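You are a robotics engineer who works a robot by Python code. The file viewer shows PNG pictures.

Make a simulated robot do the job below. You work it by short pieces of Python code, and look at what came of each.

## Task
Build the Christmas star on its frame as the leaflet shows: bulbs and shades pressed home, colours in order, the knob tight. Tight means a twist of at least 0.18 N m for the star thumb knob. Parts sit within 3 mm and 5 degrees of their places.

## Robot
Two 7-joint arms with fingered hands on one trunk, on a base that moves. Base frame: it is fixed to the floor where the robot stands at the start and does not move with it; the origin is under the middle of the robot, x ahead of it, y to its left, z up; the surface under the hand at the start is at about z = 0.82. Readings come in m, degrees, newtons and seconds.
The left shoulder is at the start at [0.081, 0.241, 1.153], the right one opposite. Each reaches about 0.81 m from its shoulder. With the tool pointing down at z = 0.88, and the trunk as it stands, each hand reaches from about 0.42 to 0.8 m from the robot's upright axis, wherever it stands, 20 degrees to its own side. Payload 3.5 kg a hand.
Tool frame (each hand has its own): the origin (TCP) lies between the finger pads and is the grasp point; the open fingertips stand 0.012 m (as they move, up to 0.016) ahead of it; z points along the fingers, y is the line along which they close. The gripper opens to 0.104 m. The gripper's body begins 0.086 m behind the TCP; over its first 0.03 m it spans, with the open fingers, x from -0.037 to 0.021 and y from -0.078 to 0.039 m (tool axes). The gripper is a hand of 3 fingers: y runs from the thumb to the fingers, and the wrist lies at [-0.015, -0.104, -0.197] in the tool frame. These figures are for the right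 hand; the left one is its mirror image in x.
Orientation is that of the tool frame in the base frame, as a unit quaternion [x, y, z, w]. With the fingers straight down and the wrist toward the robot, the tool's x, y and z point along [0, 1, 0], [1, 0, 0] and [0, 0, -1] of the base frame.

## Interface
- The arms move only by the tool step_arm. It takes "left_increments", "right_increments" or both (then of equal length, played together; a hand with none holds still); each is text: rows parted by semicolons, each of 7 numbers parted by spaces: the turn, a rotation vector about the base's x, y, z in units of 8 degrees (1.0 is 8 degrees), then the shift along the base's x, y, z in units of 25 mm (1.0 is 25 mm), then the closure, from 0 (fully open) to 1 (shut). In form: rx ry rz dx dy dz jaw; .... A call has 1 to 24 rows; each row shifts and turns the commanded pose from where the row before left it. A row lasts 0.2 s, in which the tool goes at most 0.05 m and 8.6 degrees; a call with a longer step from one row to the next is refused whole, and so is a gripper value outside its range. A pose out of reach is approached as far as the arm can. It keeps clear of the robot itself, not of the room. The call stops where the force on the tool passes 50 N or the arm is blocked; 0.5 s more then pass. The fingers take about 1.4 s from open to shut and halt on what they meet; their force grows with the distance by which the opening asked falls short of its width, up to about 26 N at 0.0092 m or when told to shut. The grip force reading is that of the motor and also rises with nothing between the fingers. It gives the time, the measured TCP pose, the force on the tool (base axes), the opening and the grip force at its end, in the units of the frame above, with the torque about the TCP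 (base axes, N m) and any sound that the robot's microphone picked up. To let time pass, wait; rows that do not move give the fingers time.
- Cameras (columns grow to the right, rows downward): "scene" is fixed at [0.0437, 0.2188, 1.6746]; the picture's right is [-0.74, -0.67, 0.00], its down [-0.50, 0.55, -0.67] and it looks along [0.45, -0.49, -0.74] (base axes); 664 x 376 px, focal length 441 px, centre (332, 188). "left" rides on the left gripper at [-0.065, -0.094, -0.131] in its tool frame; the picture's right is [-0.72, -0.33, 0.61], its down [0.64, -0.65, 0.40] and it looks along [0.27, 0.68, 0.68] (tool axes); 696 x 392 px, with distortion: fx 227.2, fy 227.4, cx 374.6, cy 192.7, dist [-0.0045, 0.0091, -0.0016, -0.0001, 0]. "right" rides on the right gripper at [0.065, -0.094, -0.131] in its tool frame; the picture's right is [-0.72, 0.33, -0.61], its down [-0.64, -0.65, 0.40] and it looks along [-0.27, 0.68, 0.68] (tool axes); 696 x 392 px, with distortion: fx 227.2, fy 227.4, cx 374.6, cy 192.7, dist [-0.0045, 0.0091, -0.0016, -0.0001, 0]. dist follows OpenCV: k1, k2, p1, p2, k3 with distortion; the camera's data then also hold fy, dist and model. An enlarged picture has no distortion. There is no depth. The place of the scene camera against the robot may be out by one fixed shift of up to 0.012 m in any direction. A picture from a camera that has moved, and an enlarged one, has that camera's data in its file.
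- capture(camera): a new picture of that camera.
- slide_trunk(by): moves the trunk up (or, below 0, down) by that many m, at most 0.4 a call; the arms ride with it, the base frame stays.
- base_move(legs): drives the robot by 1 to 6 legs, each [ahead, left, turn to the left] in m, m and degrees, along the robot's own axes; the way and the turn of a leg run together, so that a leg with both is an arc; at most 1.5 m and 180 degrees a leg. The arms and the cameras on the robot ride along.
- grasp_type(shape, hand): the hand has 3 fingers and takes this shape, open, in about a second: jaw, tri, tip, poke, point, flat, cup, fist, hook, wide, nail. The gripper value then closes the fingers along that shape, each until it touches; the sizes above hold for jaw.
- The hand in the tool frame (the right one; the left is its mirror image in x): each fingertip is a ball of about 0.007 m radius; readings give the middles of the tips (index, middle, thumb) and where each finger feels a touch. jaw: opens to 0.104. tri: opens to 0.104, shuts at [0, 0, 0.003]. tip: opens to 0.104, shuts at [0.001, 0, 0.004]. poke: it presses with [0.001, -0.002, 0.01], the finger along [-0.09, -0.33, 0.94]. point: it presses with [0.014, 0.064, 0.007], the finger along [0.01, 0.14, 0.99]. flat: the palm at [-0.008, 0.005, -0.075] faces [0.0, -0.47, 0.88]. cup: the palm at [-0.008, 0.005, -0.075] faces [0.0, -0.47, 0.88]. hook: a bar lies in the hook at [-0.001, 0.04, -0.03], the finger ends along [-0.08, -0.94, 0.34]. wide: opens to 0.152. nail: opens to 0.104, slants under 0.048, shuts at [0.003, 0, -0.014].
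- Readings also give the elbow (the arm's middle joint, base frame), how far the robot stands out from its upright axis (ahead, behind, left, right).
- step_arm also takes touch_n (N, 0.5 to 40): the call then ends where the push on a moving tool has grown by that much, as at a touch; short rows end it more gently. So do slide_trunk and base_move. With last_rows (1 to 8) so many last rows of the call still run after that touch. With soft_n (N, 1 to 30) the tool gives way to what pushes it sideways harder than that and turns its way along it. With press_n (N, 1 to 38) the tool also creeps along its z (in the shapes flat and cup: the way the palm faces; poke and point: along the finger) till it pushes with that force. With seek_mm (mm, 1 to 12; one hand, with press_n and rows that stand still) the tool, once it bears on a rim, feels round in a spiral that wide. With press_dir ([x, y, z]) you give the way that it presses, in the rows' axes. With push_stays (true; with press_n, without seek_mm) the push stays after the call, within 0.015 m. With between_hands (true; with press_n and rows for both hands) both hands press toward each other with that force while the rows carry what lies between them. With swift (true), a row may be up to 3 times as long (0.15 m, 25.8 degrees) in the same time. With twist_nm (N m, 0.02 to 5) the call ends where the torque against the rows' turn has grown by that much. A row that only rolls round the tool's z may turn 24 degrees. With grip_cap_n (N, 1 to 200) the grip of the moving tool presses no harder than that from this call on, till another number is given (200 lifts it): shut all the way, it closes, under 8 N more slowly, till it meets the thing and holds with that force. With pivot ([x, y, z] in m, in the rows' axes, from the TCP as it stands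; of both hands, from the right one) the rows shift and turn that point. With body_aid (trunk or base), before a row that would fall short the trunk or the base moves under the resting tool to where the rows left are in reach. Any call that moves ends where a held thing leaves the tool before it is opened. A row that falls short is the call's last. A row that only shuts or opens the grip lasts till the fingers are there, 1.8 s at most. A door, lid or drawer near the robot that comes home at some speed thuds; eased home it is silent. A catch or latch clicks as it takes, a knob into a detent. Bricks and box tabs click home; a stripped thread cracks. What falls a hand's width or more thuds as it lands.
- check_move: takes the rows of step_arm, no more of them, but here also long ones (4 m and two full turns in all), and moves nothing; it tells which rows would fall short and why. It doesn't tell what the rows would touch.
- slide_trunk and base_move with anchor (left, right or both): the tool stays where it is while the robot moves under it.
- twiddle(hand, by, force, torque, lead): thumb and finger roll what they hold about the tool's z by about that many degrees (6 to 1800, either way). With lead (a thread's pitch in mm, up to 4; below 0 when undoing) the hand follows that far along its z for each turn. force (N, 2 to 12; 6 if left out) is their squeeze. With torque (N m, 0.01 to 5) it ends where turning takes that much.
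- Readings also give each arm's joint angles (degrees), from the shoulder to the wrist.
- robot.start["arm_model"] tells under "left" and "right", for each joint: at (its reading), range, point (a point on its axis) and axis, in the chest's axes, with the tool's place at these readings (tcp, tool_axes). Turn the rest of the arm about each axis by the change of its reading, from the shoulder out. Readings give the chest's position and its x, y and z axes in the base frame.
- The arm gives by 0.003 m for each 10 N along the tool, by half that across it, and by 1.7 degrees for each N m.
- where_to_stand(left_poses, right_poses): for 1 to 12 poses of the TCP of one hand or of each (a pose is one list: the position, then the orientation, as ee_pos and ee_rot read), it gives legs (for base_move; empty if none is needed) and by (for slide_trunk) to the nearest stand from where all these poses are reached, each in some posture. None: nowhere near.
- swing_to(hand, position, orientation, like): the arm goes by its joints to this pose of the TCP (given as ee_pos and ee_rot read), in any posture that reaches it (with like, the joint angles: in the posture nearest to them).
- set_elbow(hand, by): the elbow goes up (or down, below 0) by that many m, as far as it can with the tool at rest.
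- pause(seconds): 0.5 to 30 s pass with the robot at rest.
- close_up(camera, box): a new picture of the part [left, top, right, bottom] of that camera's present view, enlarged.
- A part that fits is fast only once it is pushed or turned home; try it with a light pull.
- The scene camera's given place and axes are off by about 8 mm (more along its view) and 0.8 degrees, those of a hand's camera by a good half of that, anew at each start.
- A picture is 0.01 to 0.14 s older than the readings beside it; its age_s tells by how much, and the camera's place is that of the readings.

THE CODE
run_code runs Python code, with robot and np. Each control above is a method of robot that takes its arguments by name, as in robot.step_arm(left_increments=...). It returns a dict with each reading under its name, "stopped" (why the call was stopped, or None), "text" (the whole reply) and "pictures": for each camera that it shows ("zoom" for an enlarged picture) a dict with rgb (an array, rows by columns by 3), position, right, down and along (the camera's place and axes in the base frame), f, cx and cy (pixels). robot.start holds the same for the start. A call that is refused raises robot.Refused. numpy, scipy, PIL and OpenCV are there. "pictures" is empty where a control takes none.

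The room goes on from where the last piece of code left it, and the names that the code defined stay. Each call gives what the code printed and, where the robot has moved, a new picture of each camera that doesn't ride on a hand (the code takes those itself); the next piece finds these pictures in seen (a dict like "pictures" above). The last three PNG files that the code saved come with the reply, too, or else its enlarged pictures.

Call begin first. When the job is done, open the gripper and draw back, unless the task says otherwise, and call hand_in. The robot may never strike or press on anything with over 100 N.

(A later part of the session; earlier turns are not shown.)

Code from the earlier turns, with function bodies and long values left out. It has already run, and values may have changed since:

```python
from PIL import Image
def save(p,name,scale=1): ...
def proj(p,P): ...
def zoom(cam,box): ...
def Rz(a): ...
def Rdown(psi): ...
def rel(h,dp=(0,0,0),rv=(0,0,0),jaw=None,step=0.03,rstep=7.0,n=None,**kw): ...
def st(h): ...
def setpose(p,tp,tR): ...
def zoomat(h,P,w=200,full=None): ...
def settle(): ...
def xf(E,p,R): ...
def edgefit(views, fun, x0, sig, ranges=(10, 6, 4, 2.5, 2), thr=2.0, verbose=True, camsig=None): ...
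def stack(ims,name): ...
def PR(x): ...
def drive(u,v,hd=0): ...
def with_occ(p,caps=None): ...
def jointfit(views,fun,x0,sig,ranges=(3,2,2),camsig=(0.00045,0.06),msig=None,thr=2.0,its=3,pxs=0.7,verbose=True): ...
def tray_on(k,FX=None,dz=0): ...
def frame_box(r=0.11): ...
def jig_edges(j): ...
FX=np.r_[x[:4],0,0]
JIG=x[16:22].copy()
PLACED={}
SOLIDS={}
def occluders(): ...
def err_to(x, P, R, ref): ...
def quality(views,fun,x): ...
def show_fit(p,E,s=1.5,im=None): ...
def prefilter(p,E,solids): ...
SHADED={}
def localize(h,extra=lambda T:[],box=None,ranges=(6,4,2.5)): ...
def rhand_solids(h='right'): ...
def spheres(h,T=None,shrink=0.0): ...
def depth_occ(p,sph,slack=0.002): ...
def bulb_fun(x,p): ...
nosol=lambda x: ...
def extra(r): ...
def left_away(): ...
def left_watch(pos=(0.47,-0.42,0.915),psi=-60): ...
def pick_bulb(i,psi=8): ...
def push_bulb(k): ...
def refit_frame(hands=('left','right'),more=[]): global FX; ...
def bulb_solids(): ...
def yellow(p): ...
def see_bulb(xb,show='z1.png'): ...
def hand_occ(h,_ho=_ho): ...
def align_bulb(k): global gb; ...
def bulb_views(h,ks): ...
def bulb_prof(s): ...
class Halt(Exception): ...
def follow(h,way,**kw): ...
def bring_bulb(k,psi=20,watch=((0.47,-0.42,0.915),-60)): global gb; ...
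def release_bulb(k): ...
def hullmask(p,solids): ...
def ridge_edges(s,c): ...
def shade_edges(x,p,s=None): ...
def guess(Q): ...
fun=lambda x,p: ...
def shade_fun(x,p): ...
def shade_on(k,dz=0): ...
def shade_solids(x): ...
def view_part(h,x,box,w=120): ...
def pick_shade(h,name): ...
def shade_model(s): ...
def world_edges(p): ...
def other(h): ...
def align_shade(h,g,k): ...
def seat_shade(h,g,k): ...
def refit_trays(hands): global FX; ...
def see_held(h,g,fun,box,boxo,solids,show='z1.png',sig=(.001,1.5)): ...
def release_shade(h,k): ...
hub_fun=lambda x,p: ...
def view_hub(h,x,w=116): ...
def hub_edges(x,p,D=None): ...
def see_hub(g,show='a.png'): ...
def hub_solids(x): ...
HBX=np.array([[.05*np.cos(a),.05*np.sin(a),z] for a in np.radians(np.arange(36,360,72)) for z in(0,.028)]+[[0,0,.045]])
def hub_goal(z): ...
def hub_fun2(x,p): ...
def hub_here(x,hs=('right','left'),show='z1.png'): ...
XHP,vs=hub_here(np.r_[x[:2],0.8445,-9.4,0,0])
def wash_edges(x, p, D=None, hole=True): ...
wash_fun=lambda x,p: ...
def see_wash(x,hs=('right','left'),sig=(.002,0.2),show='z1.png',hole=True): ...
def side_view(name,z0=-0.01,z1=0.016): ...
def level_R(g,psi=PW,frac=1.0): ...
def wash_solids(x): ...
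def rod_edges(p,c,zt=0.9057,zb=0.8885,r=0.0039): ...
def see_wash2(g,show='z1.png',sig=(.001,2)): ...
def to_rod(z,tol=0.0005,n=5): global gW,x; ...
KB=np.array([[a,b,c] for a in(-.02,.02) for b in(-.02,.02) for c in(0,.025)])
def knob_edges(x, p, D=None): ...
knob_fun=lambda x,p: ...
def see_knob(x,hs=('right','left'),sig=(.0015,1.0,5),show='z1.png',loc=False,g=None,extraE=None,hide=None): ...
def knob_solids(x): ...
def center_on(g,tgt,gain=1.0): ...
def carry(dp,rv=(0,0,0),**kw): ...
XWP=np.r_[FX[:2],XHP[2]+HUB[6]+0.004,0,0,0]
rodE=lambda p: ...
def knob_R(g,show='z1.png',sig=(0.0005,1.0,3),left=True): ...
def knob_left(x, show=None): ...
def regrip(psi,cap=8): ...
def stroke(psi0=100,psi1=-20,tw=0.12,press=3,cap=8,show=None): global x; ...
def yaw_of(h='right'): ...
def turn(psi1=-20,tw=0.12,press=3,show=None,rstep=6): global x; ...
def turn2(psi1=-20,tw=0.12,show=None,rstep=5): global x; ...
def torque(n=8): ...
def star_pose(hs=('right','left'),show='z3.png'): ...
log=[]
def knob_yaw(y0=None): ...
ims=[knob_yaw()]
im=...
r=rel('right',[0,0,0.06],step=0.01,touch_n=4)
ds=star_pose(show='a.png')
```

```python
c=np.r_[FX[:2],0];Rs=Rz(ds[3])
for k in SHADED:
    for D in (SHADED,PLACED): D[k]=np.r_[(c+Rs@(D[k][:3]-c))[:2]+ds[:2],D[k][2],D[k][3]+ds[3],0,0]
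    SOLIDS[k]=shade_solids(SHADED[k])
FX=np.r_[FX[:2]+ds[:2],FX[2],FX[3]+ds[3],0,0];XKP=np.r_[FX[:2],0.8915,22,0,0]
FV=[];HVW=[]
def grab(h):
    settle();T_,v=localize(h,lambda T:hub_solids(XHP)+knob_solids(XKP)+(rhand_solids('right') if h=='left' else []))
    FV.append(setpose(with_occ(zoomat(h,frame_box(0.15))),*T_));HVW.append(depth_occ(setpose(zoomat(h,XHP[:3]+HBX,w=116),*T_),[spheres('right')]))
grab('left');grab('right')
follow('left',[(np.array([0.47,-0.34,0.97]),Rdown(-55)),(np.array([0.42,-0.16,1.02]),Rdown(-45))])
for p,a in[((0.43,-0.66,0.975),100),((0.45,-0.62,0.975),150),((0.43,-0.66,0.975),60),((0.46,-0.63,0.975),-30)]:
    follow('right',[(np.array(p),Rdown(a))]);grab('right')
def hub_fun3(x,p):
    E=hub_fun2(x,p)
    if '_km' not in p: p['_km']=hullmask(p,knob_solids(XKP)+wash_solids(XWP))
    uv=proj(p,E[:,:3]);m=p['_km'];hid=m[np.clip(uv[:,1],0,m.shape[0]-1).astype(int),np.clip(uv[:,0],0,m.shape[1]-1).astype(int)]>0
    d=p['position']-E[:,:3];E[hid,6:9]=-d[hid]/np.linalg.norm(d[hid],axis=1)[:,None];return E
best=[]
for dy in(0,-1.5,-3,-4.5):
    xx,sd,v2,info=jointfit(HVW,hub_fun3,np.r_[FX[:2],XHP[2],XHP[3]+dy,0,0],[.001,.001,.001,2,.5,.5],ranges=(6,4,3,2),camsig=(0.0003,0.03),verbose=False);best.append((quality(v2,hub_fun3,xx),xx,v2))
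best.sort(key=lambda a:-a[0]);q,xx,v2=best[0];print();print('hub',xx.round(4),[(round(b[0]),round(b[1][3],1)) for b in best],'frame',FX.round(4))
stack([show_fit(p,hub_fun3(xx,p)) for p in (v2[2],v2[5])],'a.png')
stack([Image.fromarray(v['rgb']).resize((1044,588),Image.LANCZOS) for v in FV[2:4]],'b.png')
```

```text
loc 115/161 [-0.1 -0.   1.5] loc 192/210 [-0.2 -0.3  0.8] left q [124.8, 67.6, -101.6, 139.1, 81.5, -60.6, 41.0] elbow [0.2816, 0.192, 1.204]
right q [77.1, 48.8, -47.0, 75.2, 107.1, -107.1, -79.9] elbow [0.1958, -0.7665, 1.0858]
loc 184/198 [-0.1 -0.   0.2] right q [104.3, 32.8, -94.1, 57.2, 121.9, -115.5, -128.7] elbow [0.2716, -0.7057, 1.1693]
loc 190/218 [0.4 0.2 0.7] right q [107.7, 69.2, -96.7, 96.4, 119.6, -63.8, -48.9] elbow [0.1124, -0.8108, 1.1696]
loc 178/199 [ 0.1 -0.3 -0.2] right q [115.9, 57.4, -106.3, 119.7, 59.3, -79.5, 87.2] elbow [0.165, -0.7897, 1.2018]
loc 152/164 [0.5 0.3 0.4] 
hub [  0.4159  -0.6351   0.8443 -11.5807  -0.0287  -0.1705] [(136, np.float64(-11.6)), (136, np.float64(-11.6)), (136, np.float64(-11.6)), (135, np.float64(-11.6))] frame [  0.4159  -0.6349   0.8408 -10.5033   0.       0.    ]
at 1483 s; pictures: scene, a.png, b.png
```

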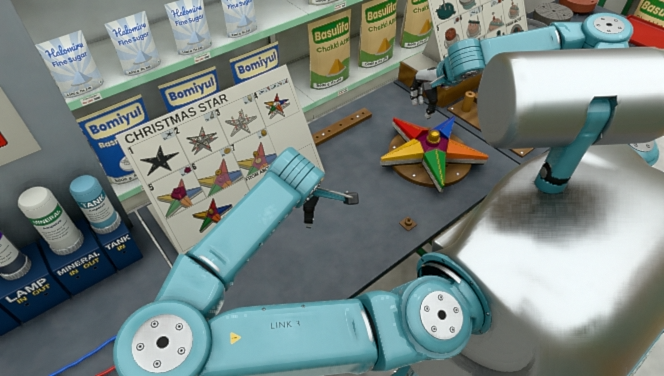

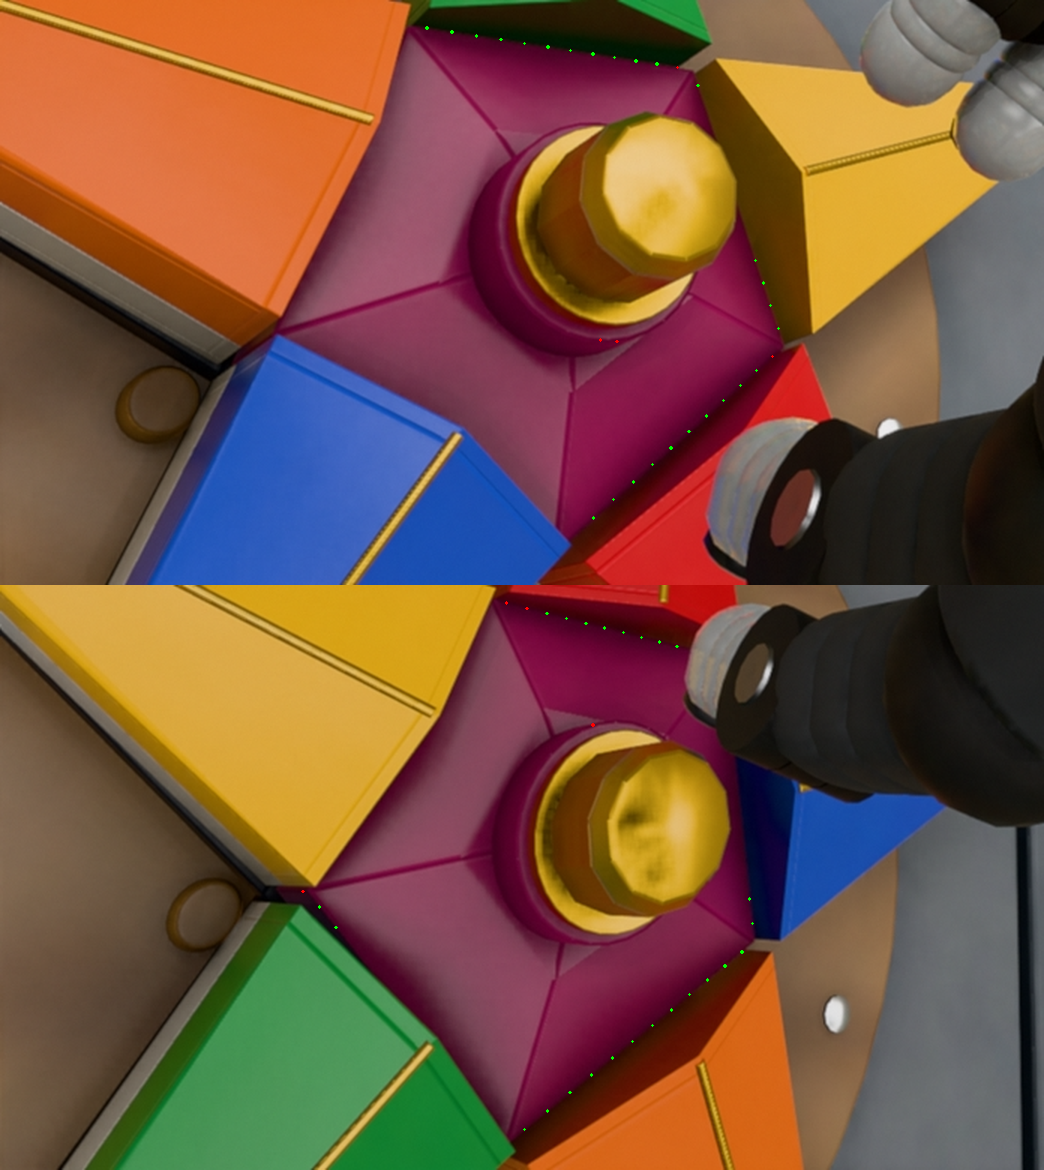

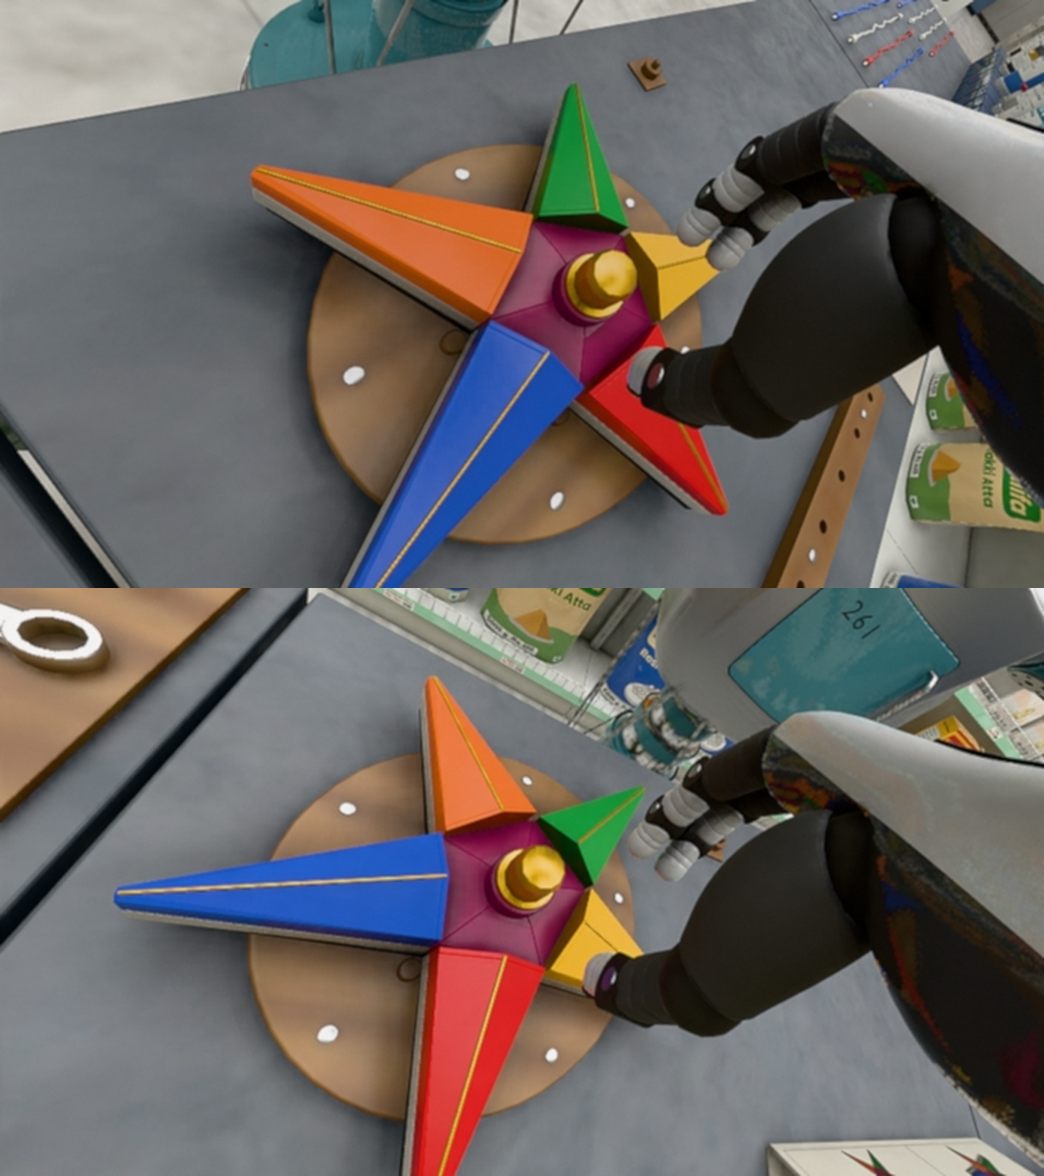

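```python
names=['red','yellow','green','orange','blue']
occ_all=hub_solids(XHP)+knob_solids(XKP)
for v in FV:
    v['_J']=prefilter(v,jig_edges(JIG),occluders());v['_E']={}
    for k in range(5):
        P,R=PR(SHADED[k]);dk=np.linalg.norm(SOLIDS[k][0].mean(0)-v['position'])
        near=[s for kk,ss in SOLIDS.items() if kk!=k and np.linalg.norm(ss[0].mean(0)-v['position'])<dk for s in ss]+knob_solids(XKP)+wash_solids(XWP)
        E=prefilter(v,shade_edges(SHADED[k],v),near);v['_E'][k]=xf(xf(E,-P,np.eye(3)),np.zeros(3),R.T)
fun=lambda x,p:np.vstack([p['_J']]+[xf(p['_E'][k],*PR(x[6*k:6*k+6])) for k in range(5)])
x0=np.concatenate([SHADED[k] for k in range(5)])
xx,sd,vs,info=jointfit(FV,fun,x0,[.001,.001,.001,1,1,1]*5,ranges=(4,3,2),camsig=(0.0004,0.04))
for k in range(5):
    X=xx[6*k:6*k+6];P,R=tray_on(k);P=P+[0,0,0.0135]
    for nm,ref in(('base',np.zeros(3)),('tip',np.array([0.108,0,0]))):
        e,rv=err_to(X,P,R,ref);print(names[k],nm,(-e*1000).round(1),end='  ')
    print('deg',(-rv).round(2))
stack([show_fit(p,fun(xx,p)) for p in (vs[0],vs[5])],'a.png')
```

```text
inl ['377/476', '451/484', '464/503', '478/532', '486/507', '316/348'] med 0.24
red base [ 0.  -1.2  0.3]  red tip [0.4 1.2 1. ]  deg [ 0.1  -0.4   1.26]
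yellow base [ 0.9 -0.6  0.5]  yellow tip [ 0.6 -0.4  0.8]  deg [-0.05 -0.41  0.17]
green base [1.  1.4 0.4]  green tip [-0.5 -0.1  0.4]  deg [ 0.12 -0.08  1.12]
orange base [-0.9  0.9  0.3]  orange tip [-0.9  1.   1.3]  deg [-0.34  0.39 -0.  ]
blue base [-1.1  0.2  0.2]  blue tip [0.1 0.4 0.6]  deg [-0.2  -0.07  0.62]
at 1483 s; pictures: a.png
```

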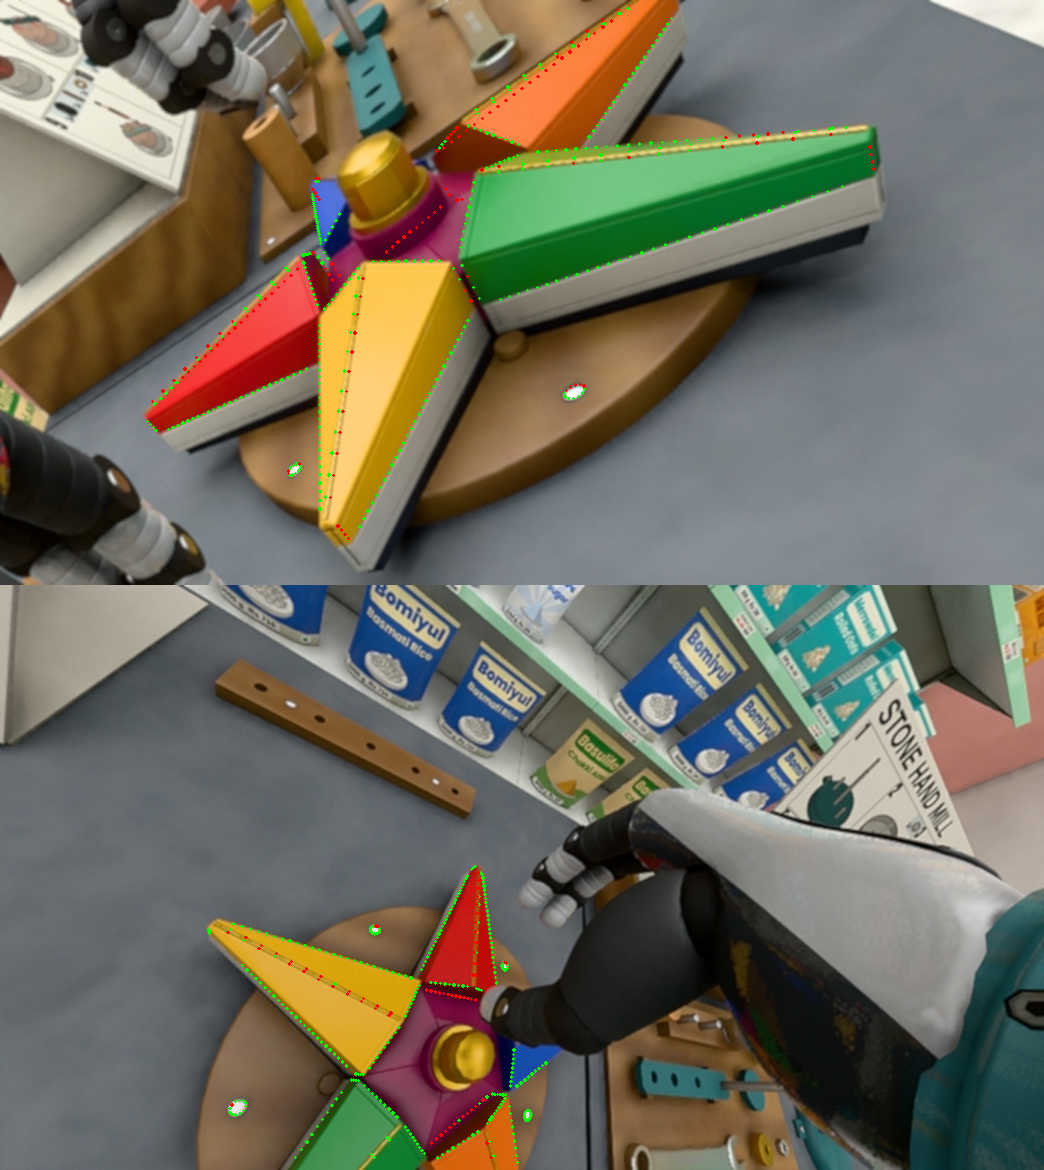

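```python
follow('right',[(np.array([0.47,-0.62,1.06]),Rdown(0))],jaw=0.0)
rel('left',jaw=0.0,n=1)
drive(-0.15,-0.15);st('right');st('left')
C_=robot.capture(camera='scene')['pictures']['scene']
stack([Image.fromarray(p['rgb']).resize((1062,602),Image.LANCZOS) for p in(robot.start['pictures']['scene'],C_)],'a.png')
stack([Image.fromarray(zoom('scene',b)['rgb']).resize((996,564),Image.LANCZOS) for b in([350,100,520,196],[175,160,325,245])],'b.png')
```

```text
right q [122.0, 61.6, -97.7, 112.4, 79.0, -69.2, 44.7] elbow [0.1422, -0.7985, 1.2164]
base [-0.1747, -0.123, -9.8] [-0.151 -0.151] None
right t 1487.2 p [ 0.3097 -0.4727  1.0597] yaw -0.16 tilt 0.41 F [-0.9, 0.4, 0.3] M [-0.02, -0.03, -0.02] gap 0.0972 grip 0.1
left t 1487.2 p [ 0.2577 -0.0131  1.0204] yaw -45.23 tilt 0.36 F [-0.6, 0.4, -0.3] M [-0.02, -0.02, -0.03] gap 0.1033 grip 0.0
at 1488 s; pictures: scene, a.png, b.png
```

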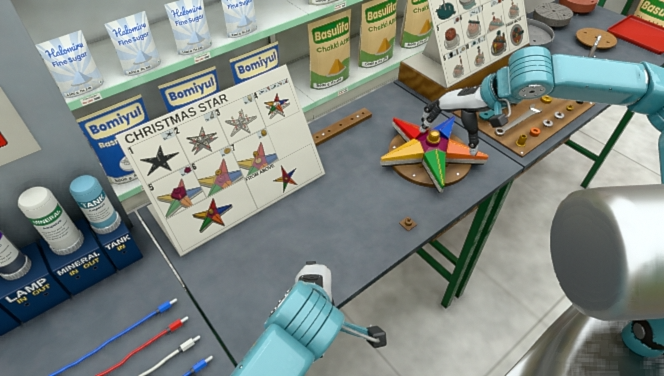

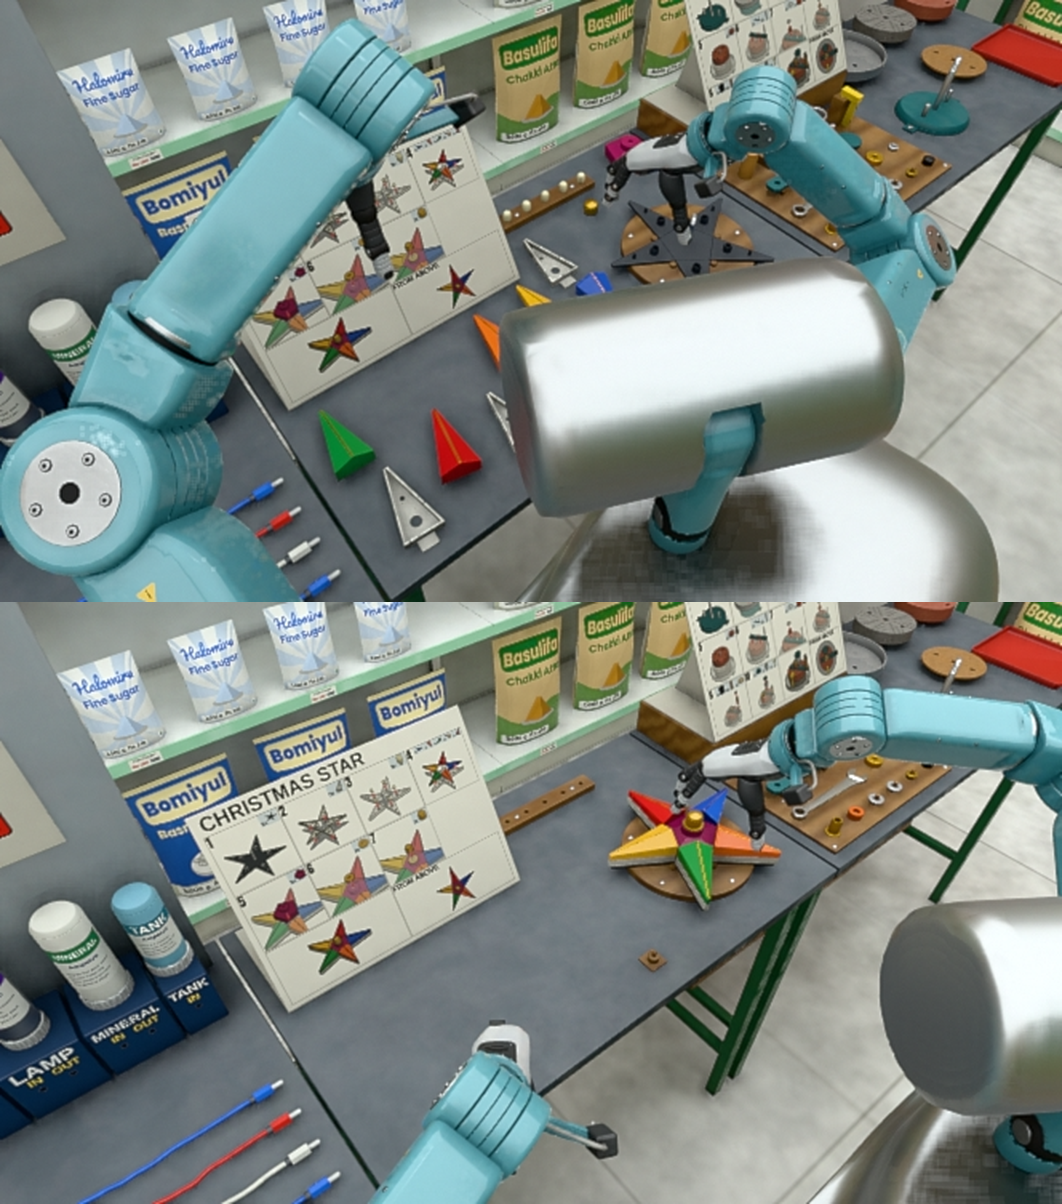

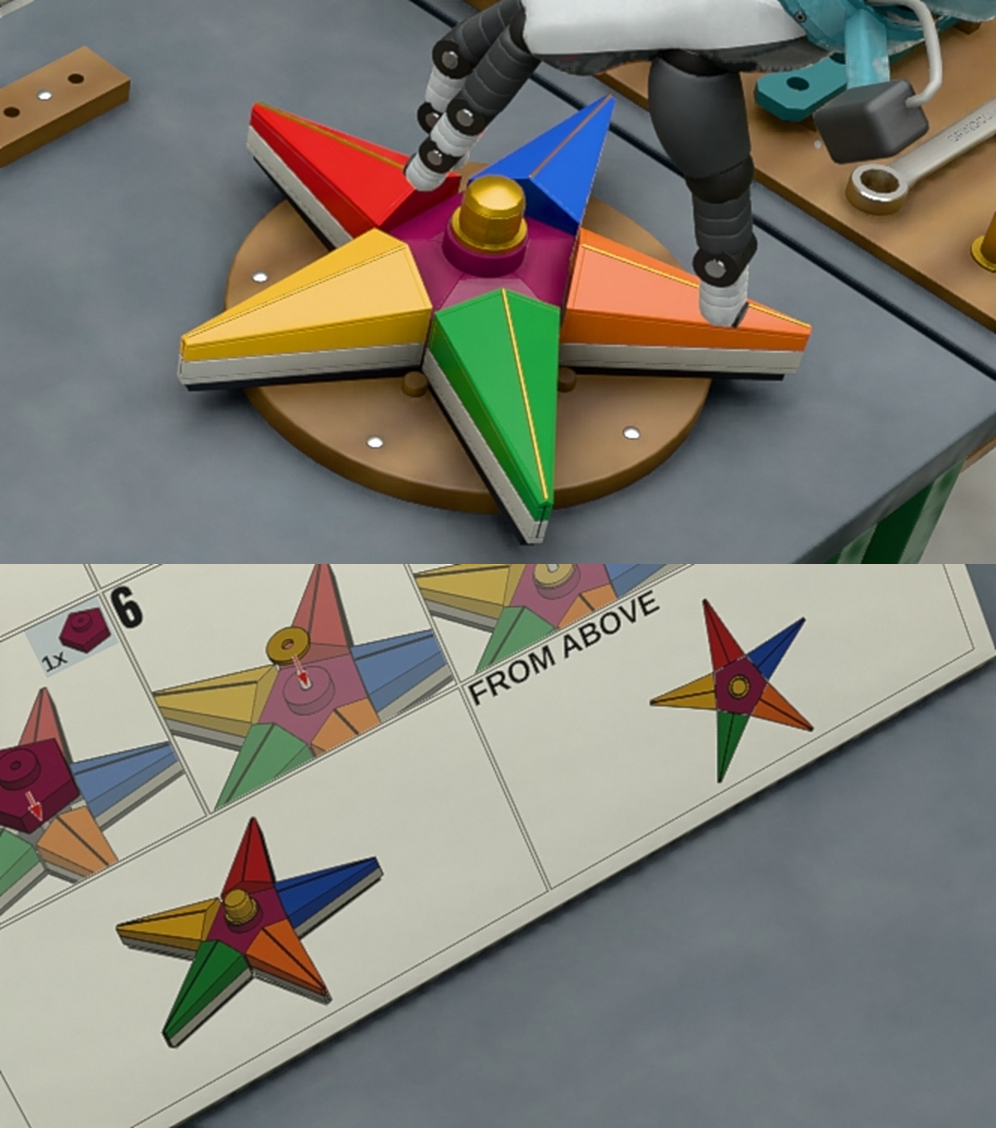

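Request:
hand_in()

```text
Handed in.
```

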